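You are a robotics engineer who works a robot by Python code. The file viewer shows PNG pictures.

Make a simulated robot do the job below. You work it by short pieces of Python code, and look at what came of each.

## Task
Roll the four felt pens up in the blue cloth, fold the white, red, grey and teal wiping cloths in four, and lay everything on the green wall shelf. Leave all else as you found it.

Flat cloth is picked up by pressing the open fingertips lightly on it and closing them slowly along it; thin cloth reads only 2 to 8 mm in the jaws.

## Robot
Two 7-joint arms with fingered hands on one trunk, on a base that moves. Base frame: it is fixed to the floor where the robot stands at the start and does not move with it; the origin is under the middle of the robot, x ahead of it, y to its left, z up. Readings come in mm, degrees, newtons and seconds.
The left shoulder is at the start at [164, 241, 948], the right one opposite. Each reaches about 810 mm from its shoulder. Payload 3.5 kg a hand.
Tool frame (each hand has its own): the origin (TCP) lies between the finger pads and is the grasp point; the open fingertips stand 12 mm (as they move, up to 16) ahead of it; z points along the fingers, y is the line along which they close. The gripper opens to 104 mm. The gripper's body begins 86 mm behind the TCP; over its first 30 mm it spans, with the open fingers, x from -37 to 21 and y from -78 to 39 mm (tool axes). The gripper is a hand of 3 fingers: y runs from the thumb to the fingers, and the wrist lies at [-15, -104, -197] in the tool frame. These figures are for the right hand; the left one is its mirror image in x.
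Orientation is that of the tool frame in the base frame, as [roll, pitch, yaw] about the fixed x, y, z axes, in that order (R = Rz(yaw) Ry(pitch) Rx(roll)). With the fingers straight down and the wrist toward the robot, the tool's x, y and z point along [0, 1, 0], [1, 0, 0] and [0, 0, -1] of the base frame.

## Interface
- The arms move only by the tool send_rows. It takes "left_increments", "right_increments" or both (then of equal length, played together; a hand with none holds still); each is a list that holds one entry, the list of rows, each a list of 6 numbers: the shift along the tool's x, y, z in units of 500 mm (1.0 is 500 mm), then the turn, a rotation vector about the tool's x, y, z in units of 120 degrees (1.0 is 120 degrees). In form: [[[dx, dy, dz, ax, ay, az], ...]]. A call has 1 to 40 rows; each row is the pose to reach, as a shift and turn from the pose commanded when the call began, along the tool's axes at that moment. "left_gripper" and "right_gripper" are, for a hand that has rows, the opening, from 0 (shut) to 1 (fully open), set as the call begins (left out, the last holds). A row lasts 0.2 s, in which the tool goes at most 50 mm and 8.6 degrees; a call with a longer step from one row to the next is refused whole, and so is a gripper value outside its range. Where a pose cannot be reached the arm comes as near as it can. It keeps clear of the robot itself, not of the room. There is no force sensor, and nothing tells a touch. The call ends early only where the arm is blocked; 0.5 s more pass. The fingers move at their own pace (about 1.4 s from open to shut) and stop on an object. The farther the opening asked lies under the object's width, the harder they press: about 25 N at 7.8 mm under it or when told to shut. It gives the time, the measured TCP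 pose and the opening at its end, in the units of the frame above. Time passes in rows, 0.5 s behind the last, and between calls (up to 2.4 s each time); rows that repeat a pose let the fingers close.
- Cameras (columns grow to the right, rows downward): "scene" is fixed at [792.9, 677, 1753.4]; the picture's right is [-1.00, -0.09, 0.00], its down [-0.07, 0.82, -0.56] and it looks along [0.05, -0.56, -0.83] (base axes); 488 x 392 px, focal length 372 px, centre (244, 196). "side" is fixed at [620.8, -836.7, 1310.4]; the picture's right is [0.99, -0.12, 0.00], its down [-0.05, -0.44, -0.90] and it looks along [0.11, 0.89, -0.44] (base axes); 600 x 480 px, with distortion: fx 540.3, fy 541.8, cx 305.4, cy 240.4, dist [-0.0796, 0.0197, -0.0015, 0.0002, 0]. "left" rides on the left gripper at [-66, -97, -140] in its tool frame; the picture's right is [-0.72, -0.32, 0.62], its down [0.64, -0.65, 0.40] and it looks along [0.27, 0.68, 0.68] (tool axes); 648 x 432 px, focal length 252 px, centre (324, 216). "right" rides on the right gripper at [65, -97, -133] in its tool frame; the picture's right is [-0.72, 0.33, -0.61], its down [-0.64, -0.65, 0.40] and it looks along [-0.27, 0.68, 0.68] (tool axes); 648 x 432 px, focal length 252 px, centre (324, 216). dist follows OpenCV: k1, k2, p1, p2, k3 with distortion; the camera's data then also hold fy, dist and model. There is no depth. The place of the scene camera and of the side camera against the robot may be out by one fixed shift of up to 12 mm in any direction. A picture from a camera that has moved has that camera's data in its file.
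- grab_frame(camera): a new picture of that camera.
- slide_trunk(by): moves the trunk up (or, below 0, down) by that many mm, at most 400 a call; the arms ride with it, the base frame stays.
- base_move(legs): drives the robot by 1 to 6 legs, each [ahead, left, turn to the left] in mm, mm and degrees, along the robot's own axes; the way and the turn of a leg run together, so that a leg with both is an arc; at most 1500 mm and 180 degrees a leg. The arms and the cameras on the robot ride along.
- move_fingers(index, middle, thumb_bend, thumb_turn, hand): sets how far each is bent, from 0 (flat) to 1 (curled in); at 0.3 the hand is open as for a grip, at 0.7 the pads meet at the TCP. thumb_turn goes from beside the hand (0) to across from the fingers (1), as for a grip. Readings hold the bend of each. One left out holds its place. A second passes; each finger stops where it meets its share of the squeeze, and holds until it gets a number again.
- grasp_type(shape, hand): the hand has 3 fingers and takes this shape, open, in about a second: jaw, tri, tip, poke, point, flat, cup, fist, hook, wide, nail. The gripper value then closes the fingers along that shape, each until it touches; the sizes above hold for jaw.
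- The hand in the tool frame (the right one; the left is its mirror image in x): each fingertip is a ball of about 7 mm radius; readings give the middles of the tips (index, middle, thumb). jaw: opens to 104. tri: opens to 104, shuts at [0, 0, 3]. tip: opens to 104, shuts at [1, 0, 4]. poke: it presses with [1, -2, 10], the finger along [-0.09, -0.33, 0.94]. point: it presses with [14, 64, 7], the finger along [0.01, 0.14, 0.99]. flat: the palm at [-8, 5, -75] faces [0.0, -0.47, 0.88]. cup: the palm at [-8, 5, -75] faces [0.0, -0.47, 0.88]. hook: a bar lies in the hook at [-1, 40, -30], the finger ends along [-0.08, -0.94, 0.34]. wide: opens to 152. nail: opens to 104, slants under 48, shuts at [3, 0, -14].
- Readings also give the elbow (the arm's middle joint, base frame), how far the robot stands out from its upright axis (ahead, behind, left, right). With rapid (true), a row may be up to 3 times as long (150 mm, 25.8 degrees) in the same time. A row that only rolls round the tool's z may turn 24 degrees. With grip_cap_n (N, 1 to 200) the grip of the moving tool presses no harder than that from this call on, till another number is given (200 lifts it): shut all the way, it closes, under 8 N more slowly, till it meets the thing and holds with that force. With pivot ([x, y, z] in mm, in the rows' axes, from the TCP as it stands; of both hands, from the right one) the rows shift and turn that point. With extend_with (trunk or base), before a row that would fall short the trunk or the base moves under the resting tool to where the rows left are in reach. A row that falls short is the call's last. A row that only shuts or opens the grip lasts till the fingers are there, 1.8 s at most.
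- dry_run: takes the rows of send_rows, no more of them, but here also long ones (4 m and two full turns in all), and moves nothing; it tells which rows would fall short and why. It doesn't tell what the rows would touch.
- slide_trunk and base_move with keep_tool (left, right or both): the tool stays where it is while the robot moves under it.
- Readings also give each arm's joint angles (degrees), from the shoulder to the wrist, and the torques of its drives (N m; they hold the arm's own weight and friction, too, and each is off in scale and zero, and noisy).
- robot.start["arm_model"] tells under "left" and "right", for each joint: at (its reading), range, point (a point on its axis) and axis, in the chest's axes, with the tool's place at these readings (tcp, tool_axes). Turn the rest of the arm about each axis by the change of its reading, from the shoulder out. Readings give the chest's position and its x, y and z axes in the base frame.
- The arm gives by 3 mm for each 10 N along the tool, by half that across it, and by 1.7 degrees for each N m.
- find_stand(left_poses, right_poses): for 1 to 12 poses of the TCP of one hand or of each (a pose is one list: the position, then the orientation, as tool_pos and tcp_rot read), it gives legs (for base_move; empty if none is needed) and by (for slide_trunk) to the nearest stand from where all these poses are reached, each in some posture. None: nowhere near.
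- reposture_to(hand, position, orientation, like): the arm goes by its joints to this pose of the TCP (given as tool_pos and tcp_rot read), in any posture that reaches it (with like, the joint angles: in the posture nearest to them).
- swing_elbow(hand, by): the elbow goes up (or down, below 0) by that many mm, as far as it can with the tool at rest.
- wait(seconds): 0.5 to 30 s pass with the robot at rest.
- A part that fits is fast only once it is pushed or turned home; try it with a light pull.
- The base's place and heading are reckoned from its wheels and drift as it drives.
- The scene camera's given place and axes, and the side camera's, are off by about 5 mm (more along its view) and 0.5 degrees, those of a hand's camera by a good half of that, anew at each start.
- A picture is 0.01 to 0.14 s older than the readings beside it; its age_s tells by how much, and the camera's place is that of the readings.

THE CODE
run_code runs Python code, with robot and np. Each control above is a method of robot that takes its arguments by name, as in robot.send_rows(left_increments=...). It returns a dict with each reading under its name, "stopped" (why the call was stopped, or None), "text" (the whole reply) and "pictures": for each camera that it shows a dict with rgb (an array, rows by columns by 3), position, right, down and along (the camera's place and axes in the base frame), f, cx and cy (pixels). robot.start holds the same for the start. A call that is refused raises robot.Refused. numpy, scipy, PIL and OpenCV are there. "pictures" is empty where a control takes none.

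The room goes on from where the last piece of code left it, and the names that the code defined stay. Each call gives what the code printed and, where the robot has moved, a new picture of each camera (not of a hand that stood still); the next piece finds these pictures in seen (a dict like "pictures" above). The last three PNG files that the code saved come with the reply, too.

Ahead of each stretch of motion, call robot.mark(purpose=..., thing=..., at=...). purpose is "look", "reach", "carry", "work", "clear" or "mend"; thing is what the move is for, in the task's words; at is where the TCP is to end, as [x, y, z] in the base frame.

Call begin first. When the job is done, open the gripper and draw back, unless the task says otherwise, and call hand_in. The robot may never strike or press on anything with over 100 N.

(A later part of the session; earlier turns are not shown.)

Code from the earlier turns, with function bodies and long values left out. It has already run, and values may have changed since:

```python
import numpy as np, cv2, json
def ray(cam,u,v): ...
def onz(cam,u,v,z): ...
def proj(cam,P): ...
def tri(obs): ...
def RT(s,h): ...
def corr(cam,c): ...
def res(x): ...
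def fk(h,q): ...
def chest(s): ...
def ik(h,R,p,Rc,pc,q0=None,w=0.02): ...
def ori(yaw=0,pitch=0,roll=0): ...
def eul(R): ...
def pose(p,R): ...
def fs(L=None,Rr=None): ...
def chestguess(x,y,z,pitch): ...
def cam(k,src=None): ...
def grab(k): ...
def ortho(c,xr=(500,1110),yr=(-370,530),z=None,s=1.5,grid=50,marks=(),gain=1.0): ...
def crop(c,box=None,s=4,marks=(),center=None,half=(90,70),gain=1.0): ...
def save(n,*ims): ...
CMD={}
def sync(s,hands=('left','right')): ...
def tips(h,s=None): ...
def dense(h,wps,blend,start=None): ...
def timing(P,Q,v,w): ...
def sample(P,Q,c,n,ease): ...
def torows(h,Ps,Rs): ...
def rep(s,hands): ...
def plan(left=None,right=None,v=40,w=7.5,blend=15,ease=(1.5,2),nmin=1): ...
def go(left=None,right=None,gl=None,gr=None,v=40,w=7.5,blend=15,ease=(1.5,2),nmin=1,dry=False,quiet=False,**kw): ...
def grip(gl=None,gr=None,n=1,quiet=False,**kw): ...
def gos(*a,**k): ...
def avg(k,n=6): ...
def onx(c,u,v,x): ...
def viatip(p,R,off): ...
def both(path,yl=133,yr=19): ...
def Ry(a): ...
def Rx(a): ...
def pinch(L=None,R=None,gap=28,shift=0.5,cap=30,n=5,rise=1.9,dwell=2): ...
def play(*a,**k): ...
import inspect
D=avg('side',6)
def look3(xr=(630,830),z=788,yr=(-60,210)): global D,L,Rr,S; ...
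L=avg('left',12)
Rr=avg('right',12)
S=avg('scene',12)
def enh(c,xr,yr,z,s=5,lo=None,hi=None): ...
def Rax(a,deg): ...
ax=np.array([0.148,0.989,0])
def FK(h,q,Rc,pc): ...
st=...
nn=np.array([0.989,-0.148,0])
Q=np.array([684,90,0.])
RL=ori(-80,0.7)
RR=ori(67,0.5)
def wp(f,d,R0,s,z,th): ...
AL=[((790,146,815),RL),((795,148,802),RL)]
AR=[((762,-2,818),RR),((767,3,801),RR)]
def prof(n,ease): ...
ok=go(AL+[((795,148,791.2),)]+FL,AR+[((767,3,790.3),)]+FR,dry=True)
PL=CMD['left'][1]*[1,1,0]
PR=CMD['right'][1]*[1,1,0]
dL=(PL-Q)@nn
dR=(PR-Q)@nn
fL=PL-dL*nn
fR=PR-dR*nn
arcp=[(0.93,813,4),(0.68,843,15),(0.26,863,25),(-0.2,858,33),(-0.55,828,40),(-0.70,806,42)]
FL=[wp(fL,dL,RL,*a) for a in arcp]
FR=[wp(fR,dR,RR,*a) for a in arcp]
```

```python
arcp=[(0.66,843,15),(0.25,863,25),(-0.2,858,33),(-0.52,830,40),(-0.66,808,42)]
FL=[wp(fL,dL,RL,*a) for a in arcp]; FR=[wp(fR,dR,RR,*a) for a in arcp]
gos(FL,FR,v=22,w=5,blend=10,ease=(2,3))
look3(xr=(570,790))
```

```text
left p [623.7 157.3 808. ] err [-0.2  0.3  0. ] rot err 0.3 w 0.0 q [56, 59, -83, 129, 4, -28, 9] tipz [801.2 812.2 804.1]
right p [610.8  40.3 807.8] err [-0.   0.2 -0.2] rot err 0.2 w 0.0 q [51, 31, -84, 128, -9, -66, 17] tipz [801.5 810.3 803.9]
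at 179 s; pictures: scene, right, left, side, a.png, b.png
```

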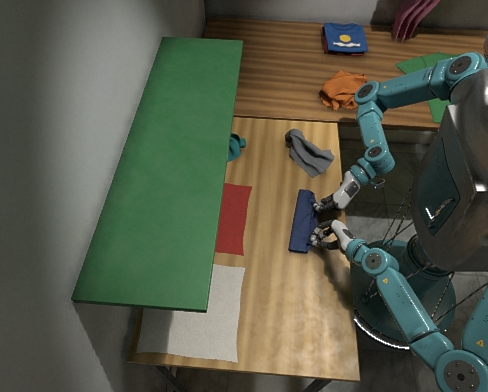

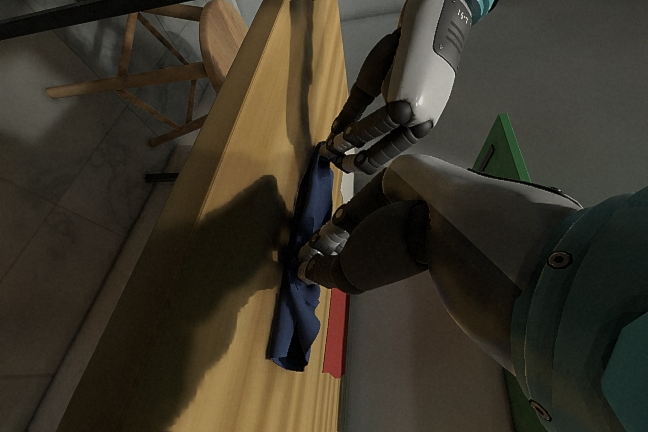

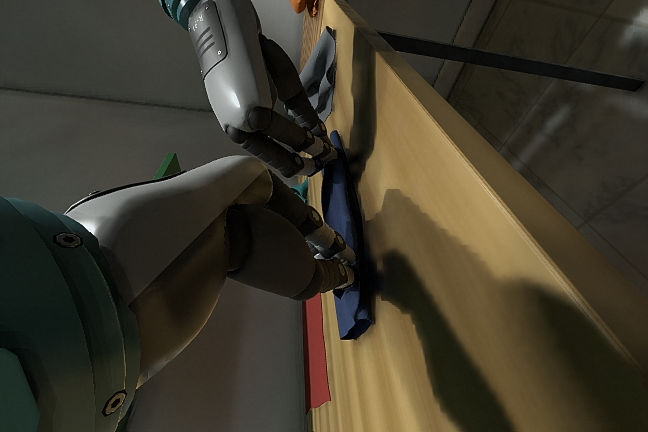

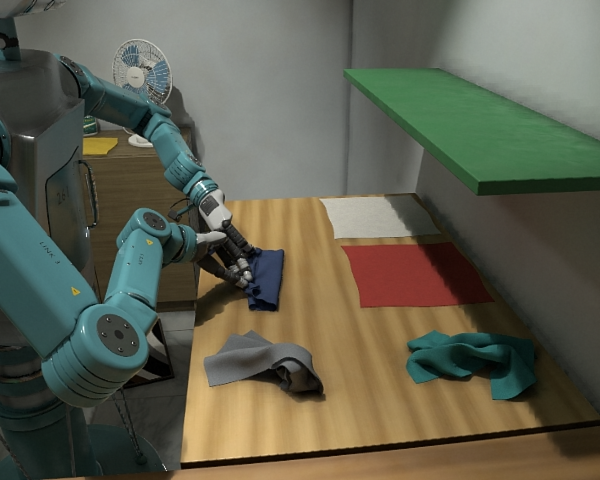

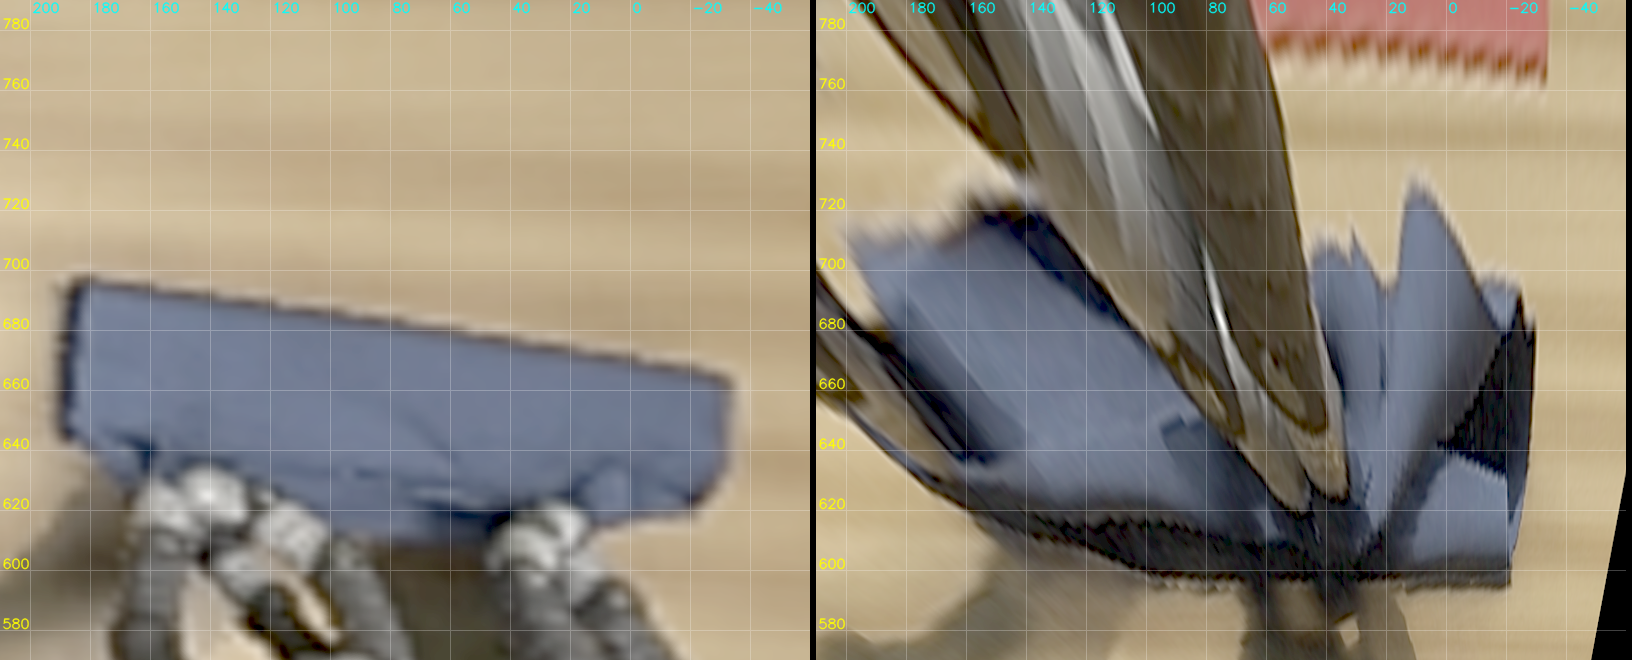

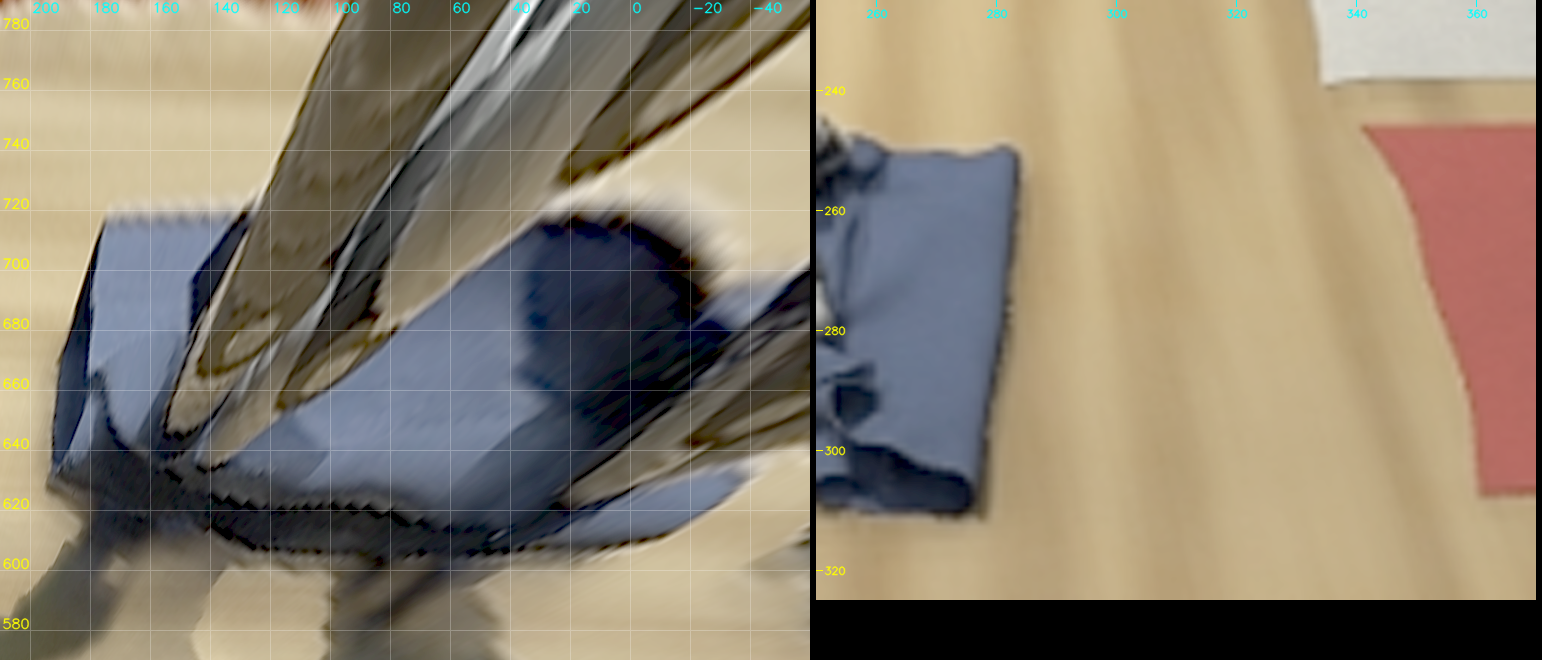

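```python
pl=CMD['left'][1].copy(); pr=CMD['right'][1].copy()
go([(pl+[-3,0.5,-7],)],[(pr+[-3,0.5,-7],)],v=6)
robot.mark(purpose='clear',thing='blue cloth',at=[600,100,840])
grip(gl=28,gr=28)
go([(pl+[-14,3,0],),(pl+[-22,25,45],Rax(ax,-25)@RL)],[(pr+[-14,0,0],),(pr+[-22,-25,45],Rax(ax,-25)@RR)],v=16,blend=6)
look3(xr=(560,760))
```

```text
left p [621.1 157.4 801. ] err [ 0.2 -0.1  0. ] rot err 0.3 w 0.0 q [54, 59, -82, 128, 3, -27, 10] tipz [794.2 805.2 797.9]
right p [607.4  40.2 801. ] err [-0.4 -0.4  0. ] rot err 0.2 w 0.0 q [50, 31, -84, 127, -10, -66, 17] tipz [794.7 803.5 797.1]
left p [621.2 157.5 801.1] err [ 0.3 -0.   0.1] rot err 0.3 w 29.1 q [54, 59, -82, 128, 3, -27, 10] tipz [799.4 809.3 793.6]
right p [607.5  40.  801. ] err [-0.3 -0.6  0. ] rot err 0.3 w 26.6 q [50, 31, -84, 127, -10, -66, 17] tipz [797.8 808.  795.2]
left p [602.3 182.2 853.2] err [0.4 0.2 0.2] rot err 0.3 w 29.1 q [81, 65, -93, 134, 49, -33, -5] tipz [850.5 856.7 847.6]
right p [588.2  14.9 853.4] err [-0.6 -0.2  0.4] rot err 0.4 w 26.3 q [60, 37, -75, 136, 24, -71, 17] tipz [849.7 856.  848.5]
at 185 s; pictures: scene, right, left, side, a.png, b.png
```

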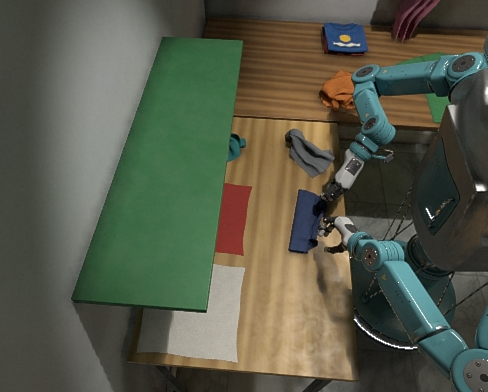

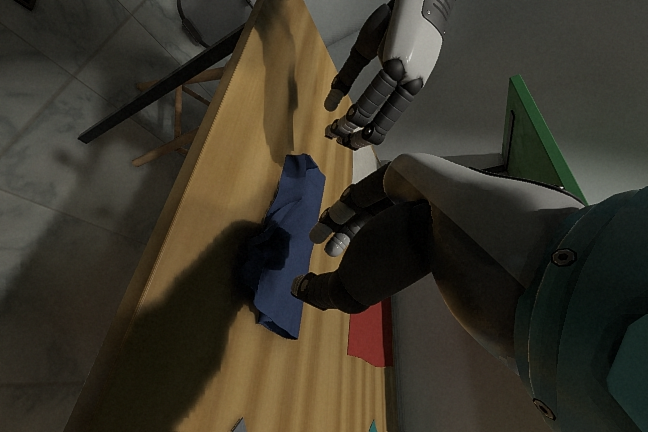

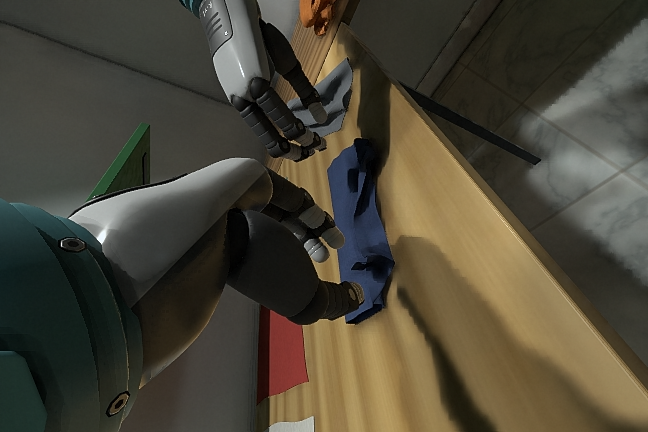

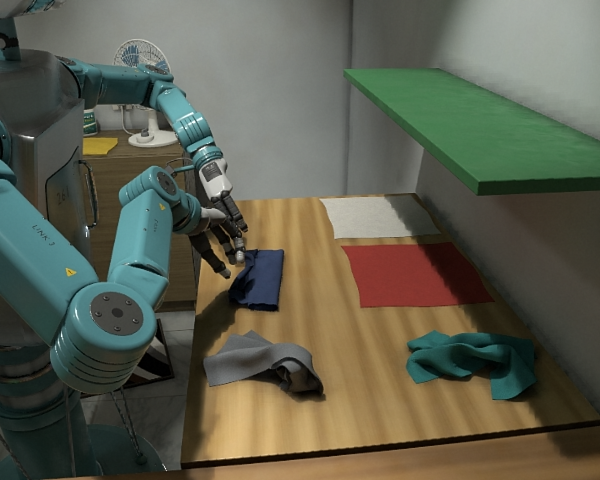

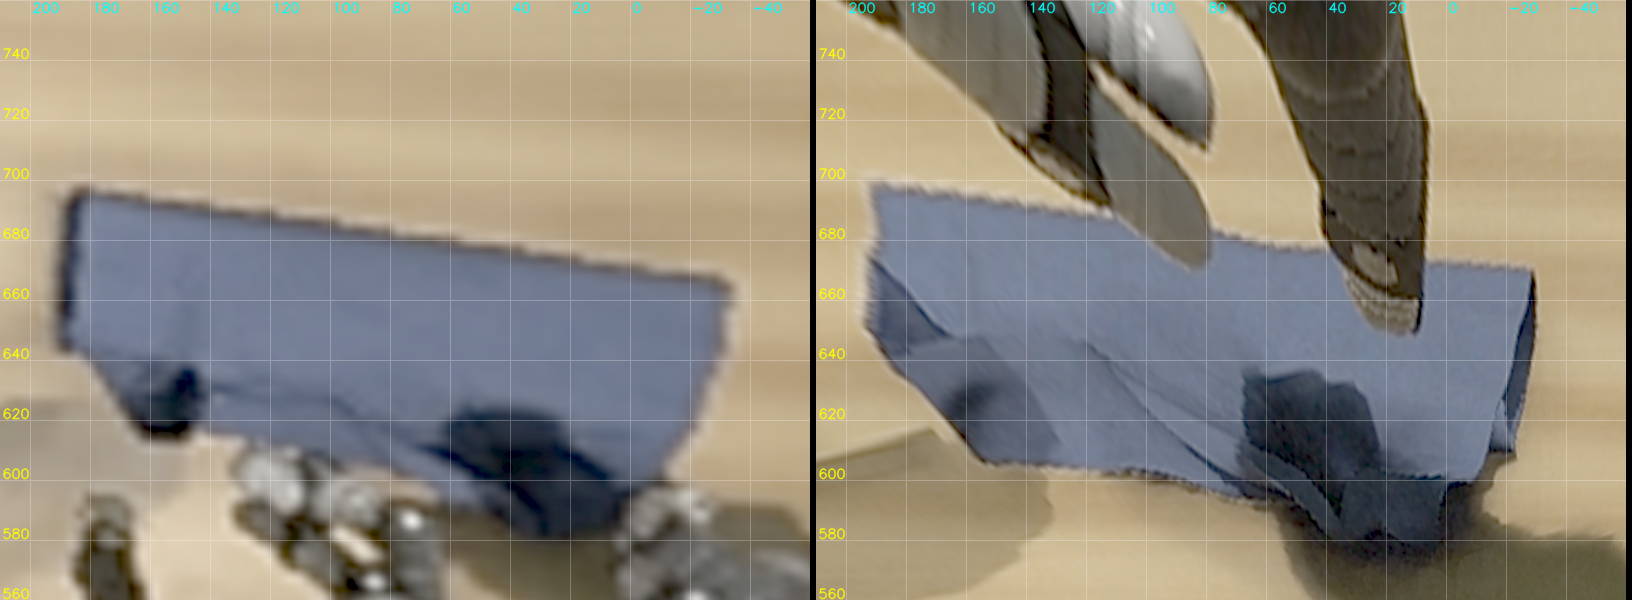

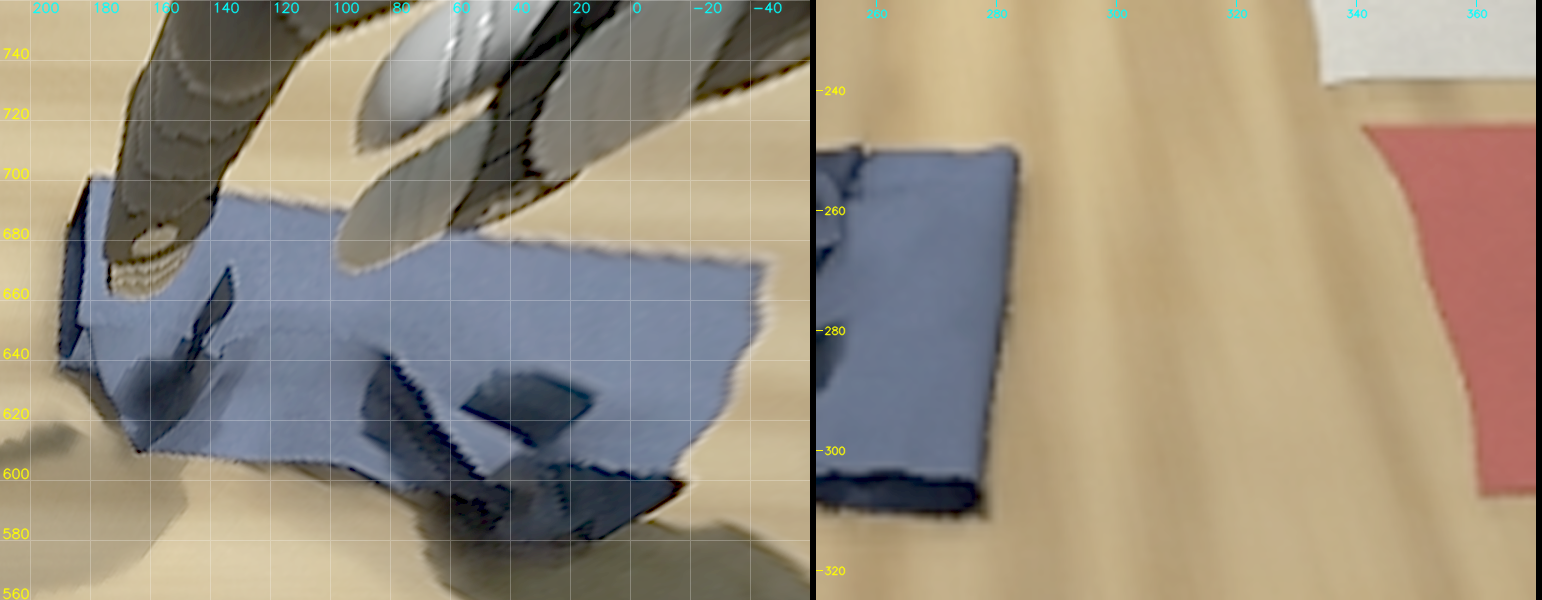

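```python
save('a',crop(Rr,(220,140,350,350),5,gain=2.6),crop(L,(300,125,420,335),5,gain=2.6))
save('b',crop(D,(215,235,300,320),9,gain=2.0),crop(S,(280,180,340,260),10,gain=2.0))
```

```text
at 185 s; pictures: a.png, b.png
```

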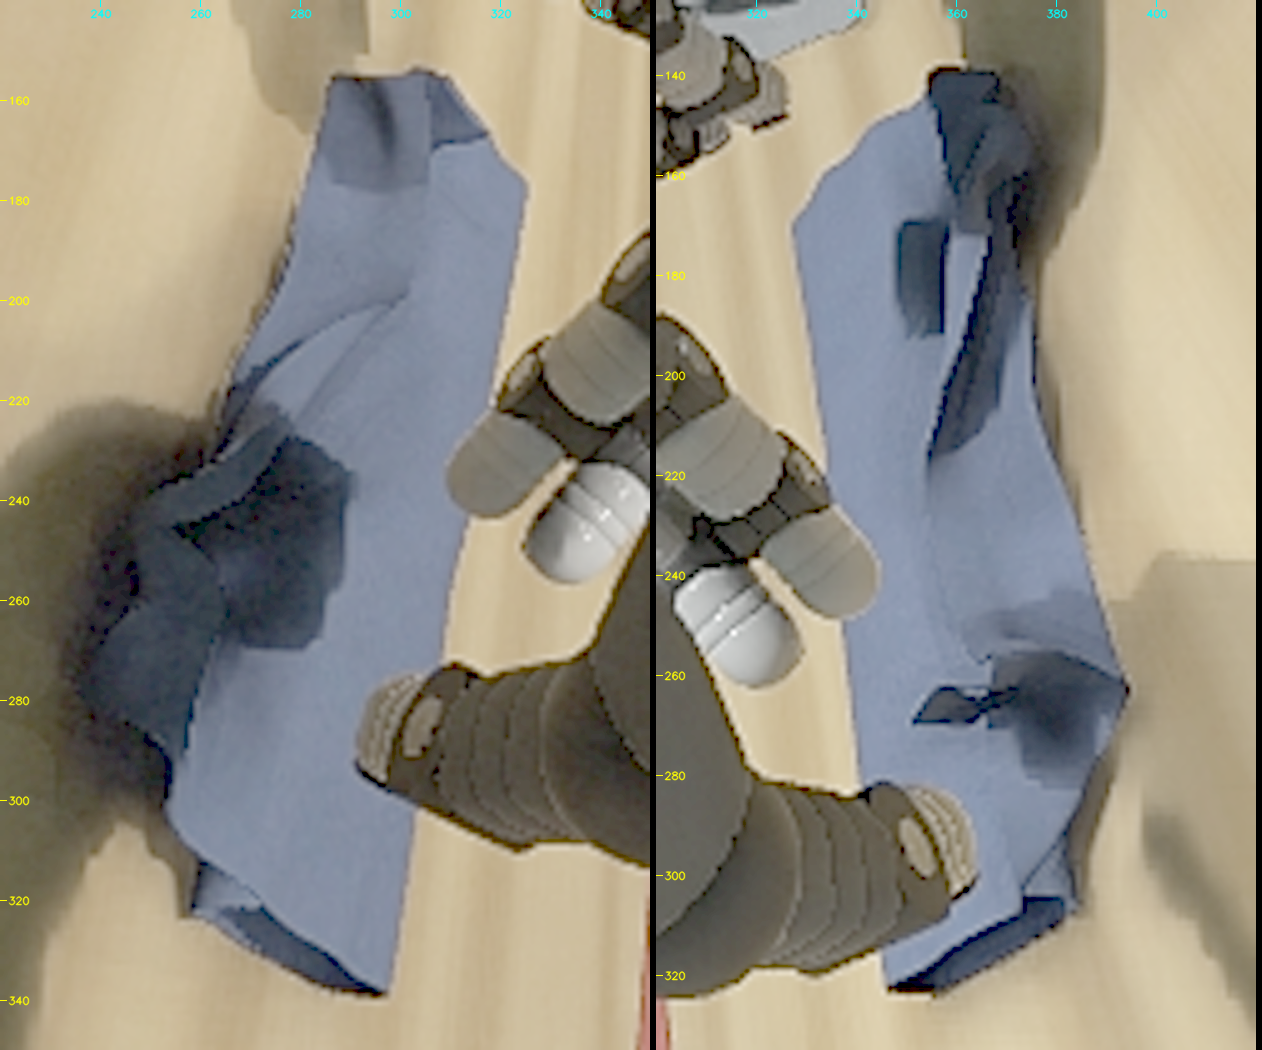

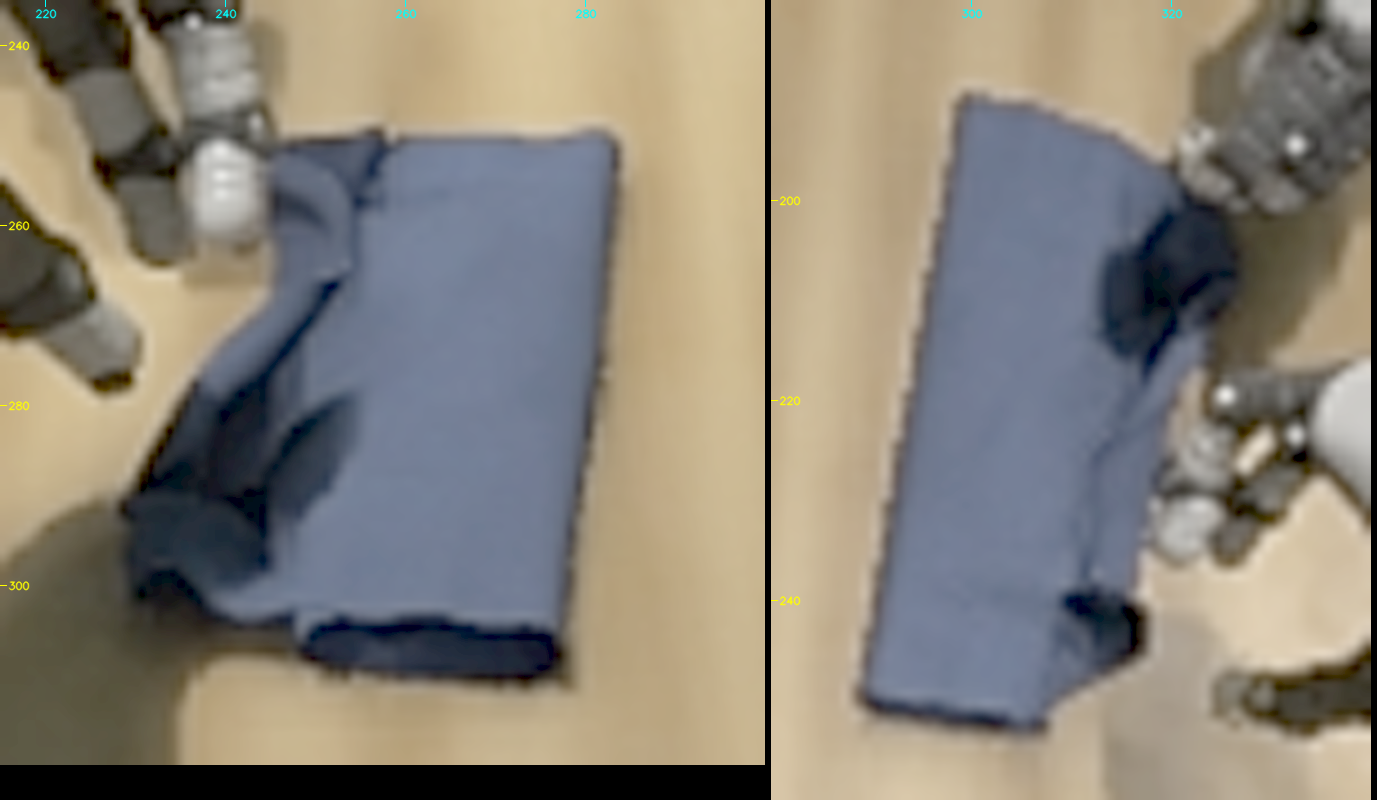

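```python
robot.mark(purpose='reach',thing='blue cloth roll',at=[652,66,806])
RG=ori(-8.5,0.6)
Lw=[((690,285,865),ori(-70))]
Rw=[((625,45,850),ori(25,8)),((652,66,830),RG),((652,66,812),RG)]
gos(Lw,Rw,gr=72,v=35)
look3(xr=(560,760))
print(tips('right'))
```

```text
left p [690.1 284.6 865.2] err [ 0.1 -0.4  0.2] rot err 0.3 w 29.1 q [94, 59, -93, 97, 109, -51, -42] tipz [861.2 860.9 862.3]
right p [651.6  65.7 811.8] err [-0.4 -0.3 -0.2] rot err 0.3 w 72.8 q [51, 3, -63, 104, 2, -107, 70] tipz [807.7 807.7 808.9]
[[695.5  65.6 807.7]
 [693.1  48.3 807.7]
 [608.3  72.  808.9]]
at 188 s; pictures: scene, right, left, side, a.png, b.png
```

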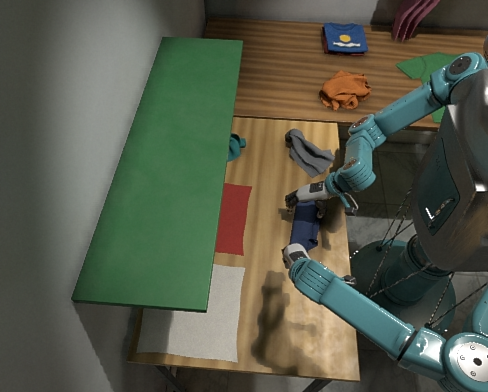

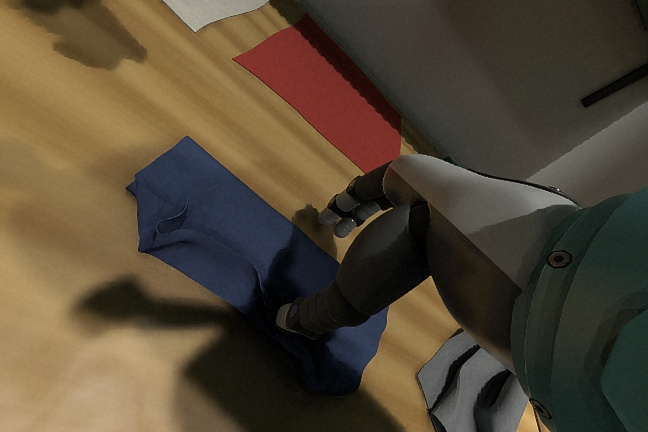

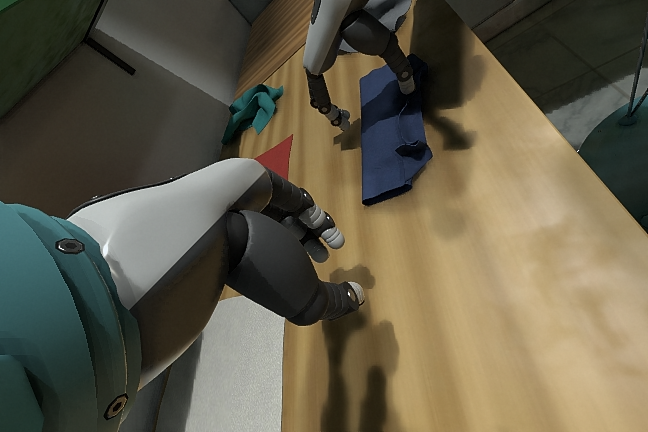

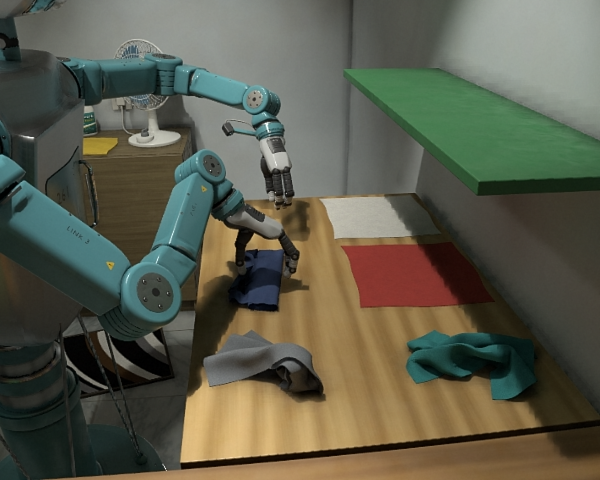

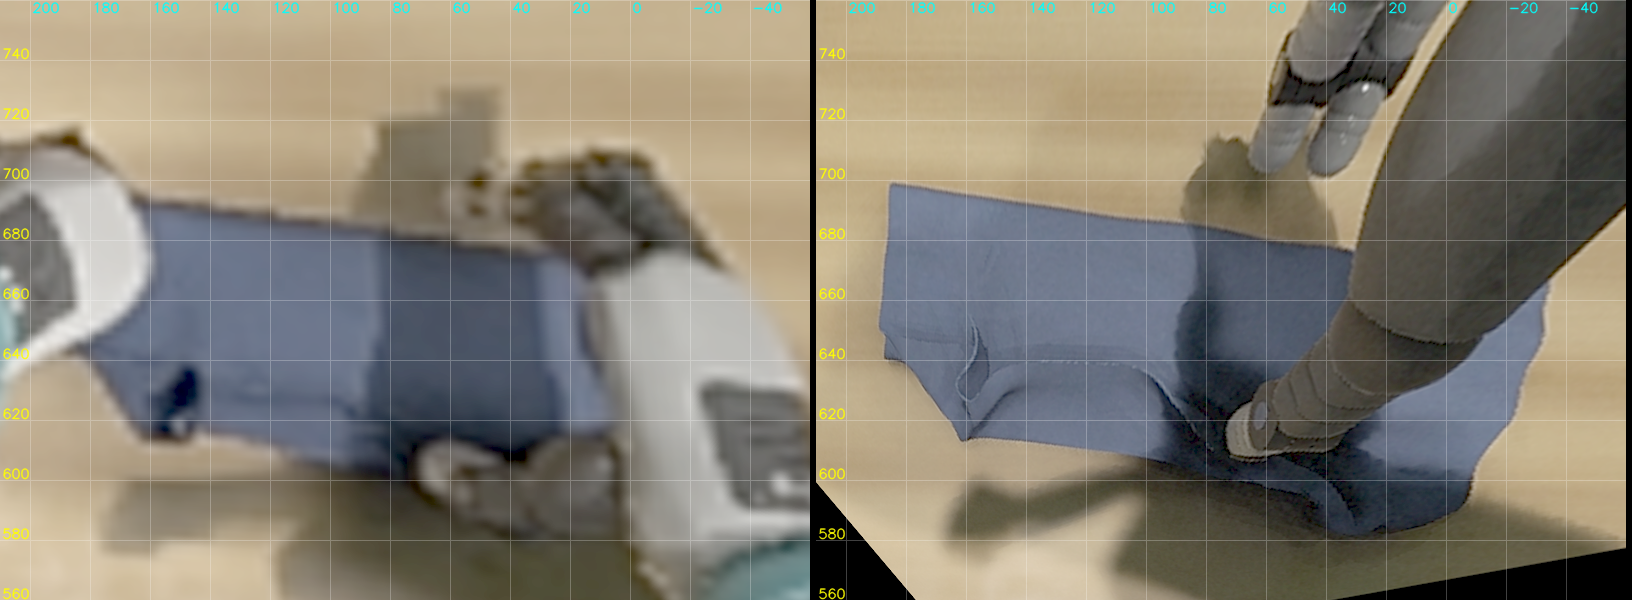

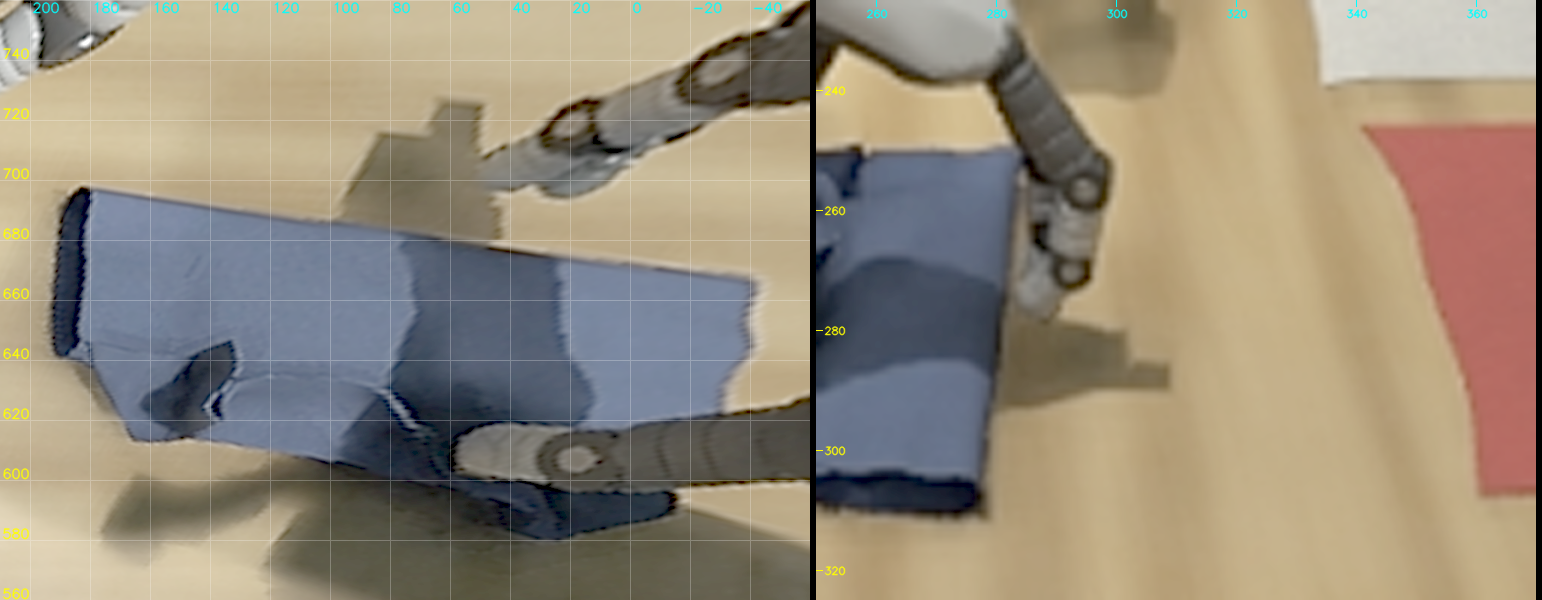

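```python
gos(None,[((656,58,805),RG),((653.5,58,799),RG),((652.5,58,792.2),RG)],v=6,blend=2)
Rm,p0=CMD['right']; d=-Rm[:,1]*6; d[2]=0
play({'right':(np.array([p0+d*min(1,(i+1)/2) for i in range(4)]),np.array([Rm]*4))},{'right':0},grip_cap_n=10)
print(st['right_fingertips'])
look3(xr=(560,760))
```

```text
right p [652.3  57.7 792.4] err [-0.2 -0.3  0.2] rot err 0.3 w 72.8 q [50, 6, -64, 103, 2, -104, 72] tipz [788.3 788.3 789.5]
right p [646.9  58.6 792.8] err [ 0.3 -0.3  0.6] rot err 0.4 w 51.2 q [50, 5, -65, 104, 2, -104, 72] tipz [788.6 789.2 789.6]
[[6.6, 33.2, 4.3], [-10.9, 30.1, 3.7], [0.0, -34.7, 3.1]]
at 191 s; pictures: scene, right, side, a.png, b.png
```

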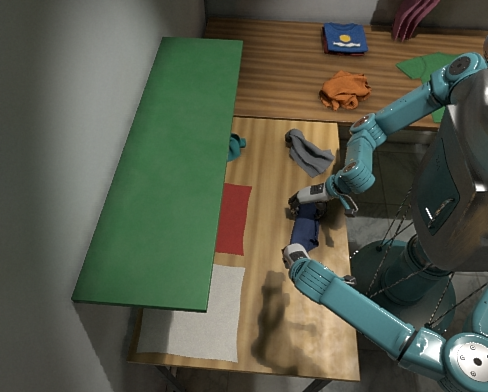

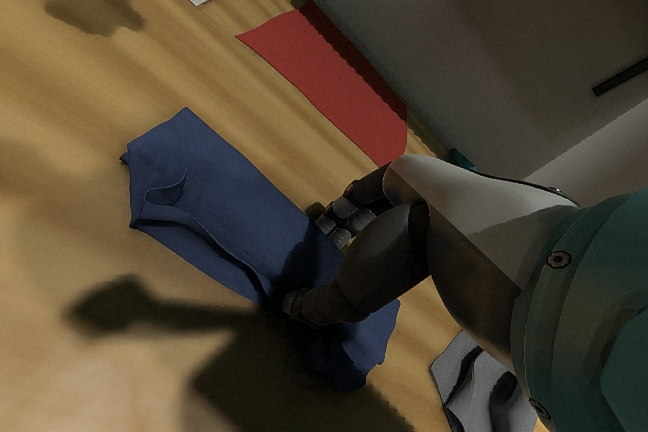

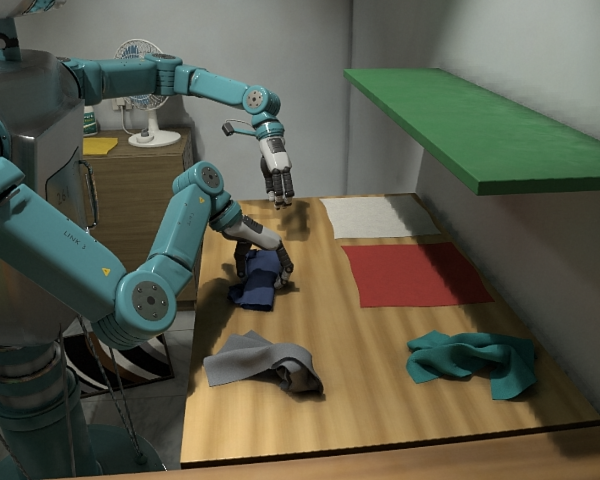

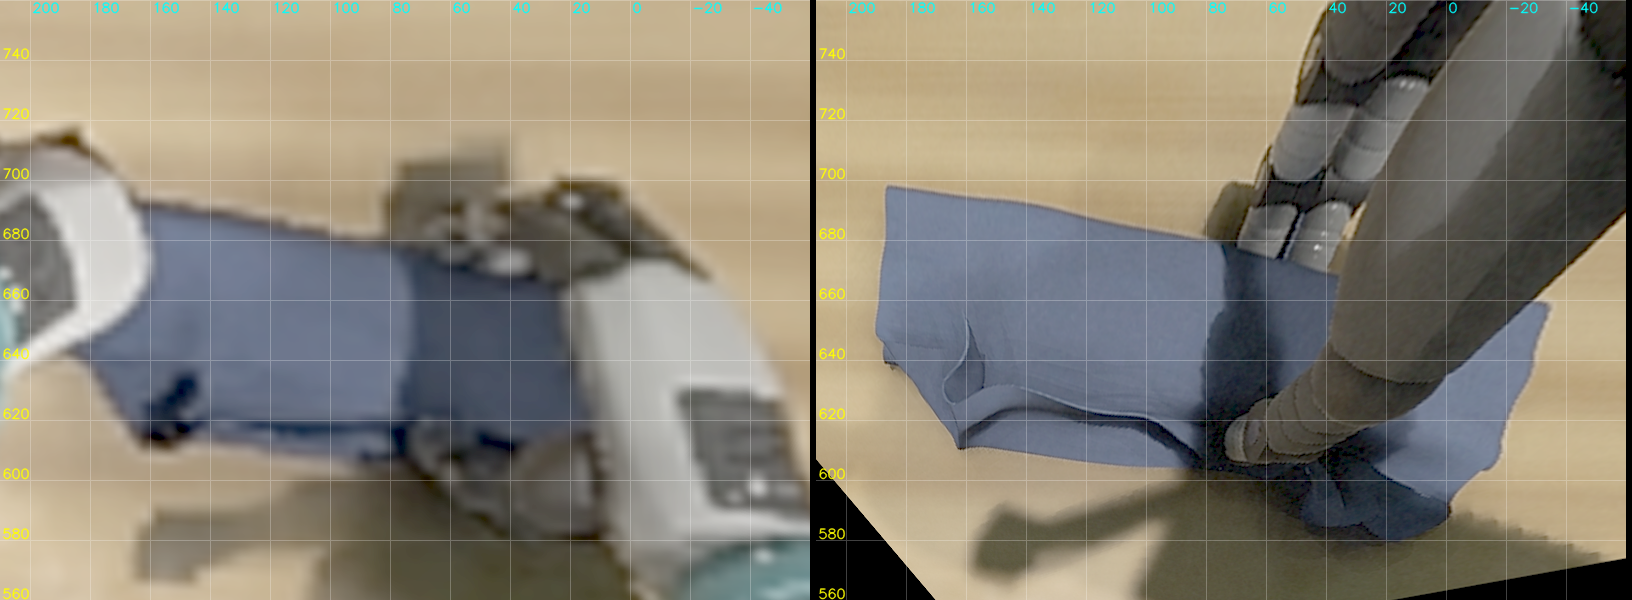

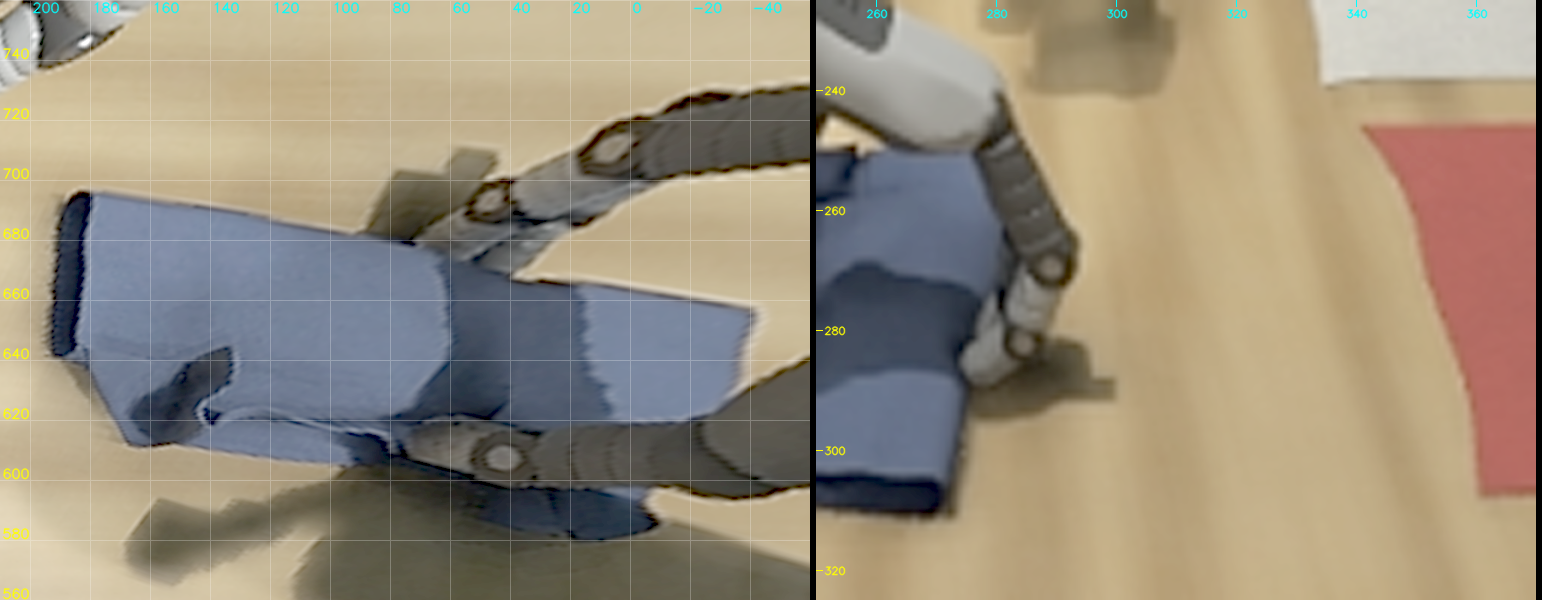

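```python
robot.mark(purpose='work',thing='blue cloth roll',at=[655,57,840])
p0=CMD['right'][1].copy()
gos(None,[(p0+[0,0,14],)],v=5,ease=(3,1))
print(st['right_fingertips'])
D=avg('side',6);L=avg('left',3);Rr=avg('right',3)
save('a',crop(D,(215,235,300,320),9,gain=2.0),crop(L,(320,40,470,220),4,gain=2.2))
save('b',crop(Rr,(100,80,420,420),3,gain=2.2))
```

```text
right p [646.2  58.3 806. ] err [-0.4 -0.6 -0.2] rot err 0.3 w 27.4 q [50, 5, -64, 106, 2, -107, 71] tipz [802.9 803.2 803.9]
[[6.5, 15.8, 3.2], [-11.8, 17.5, 2.9], [1.1, -18.9, 2.0]]
at 193 s; pictures: scene, right, side, a.png, b.png
```

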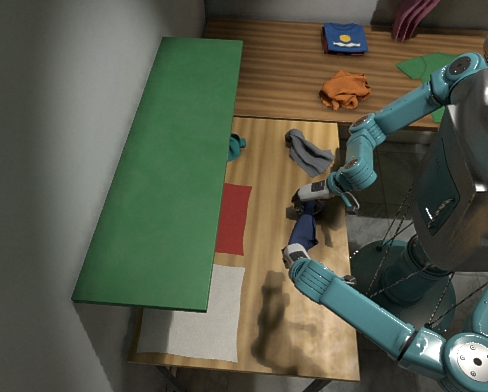

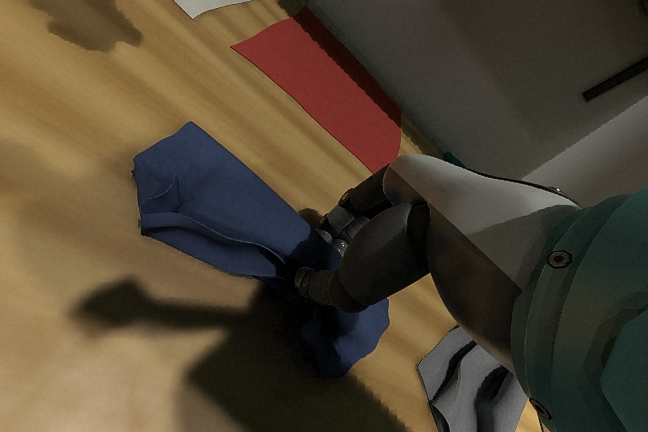

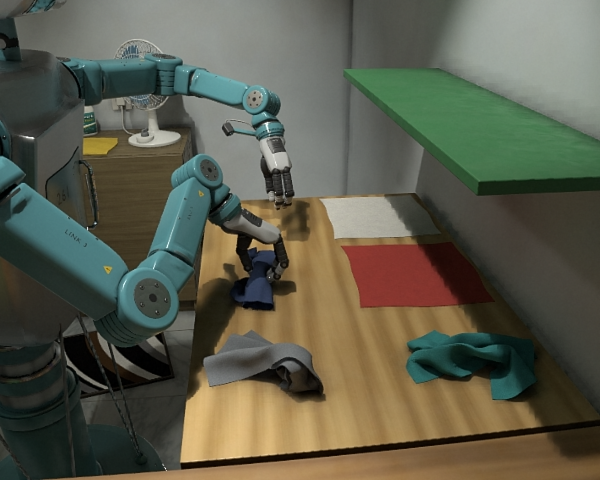

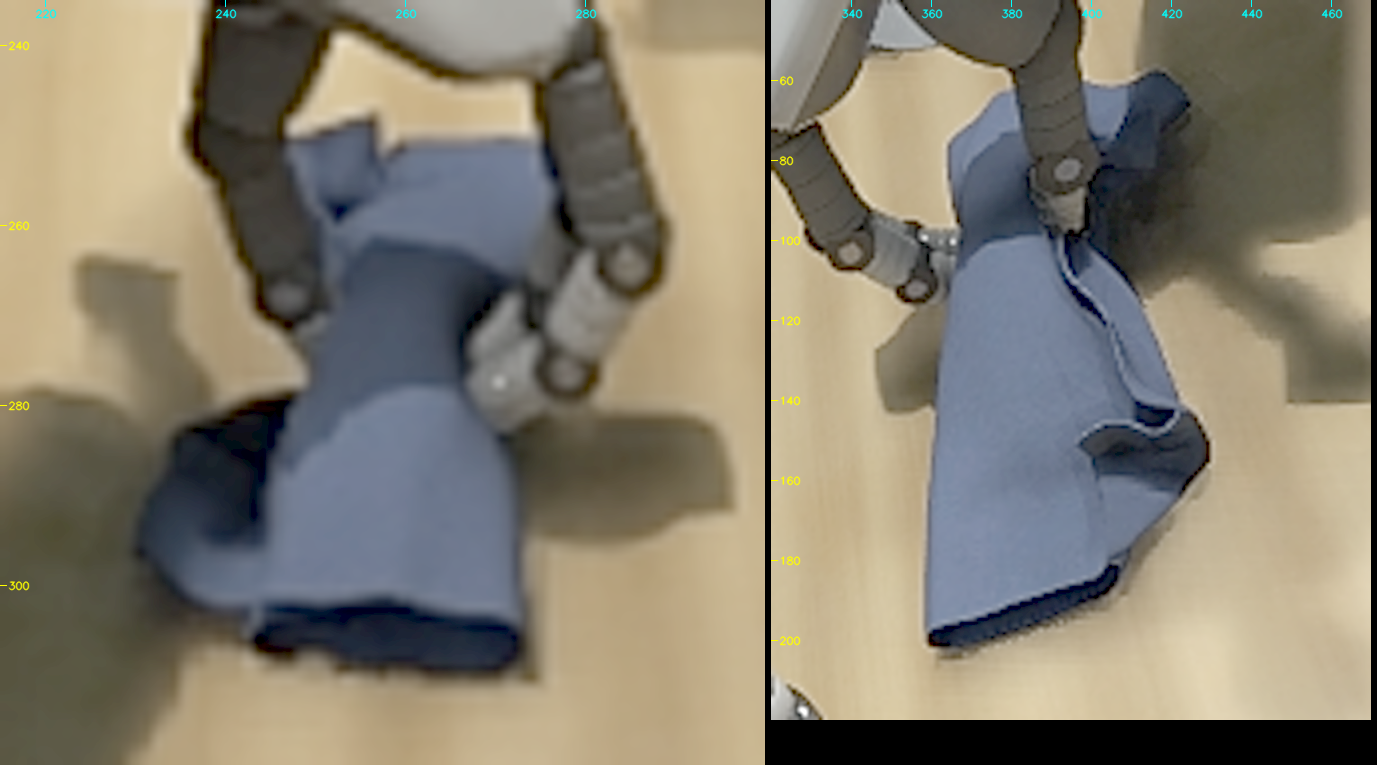

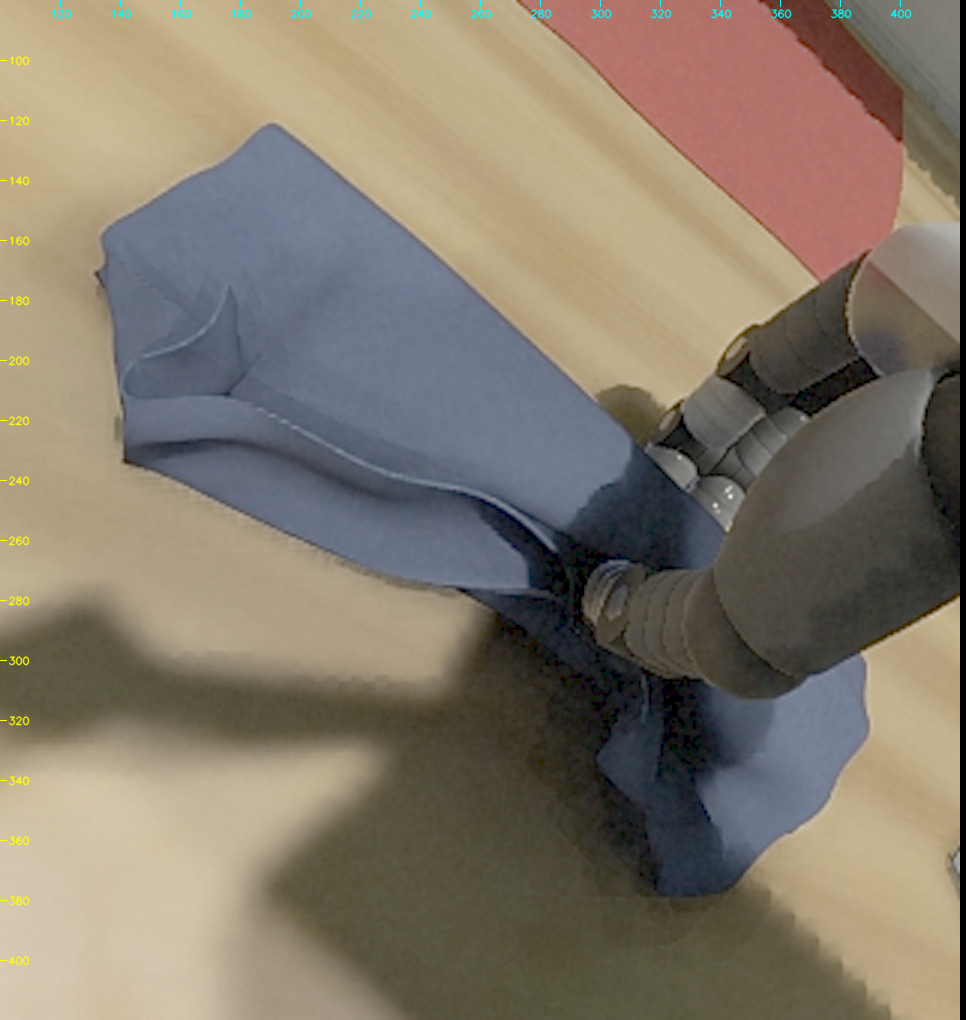

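```python
p0=CMD['right'][1].copy()
gos(None,[(p0+[8,-1,16],Rax(ax,-10)@RG),(p0+[18,-3,34],Rax(ax,-35)@RG)],v=10,w=4,ease=(2,2))
print(st['right_fingertips'])
D=avg('side',6);L=avg('left',3);Rr=avg('right',3)
save('a',crop(D,(215,215,315,320),8,gain=2.0),crop(L,(290,20,470,220),4,gain=2.2))
save('b',crop(Rr,(100,80,420,420),3,gain=2.2))
```

```text
right p [663.9  56.  840.5] err [-0.7  0.1  0.3] rot err 0.3 w 1.7 q [52, 8, -84, 109, -32, -104, 82] tipz [841.1 839.7 834.2]
[[5.6, 6.2, 3.6], [-10.7, 2.8, 3.0], [1.3, -8.1, 2.0]]
at 197 s; pictures: scene, right, side, a.png, b.png
```

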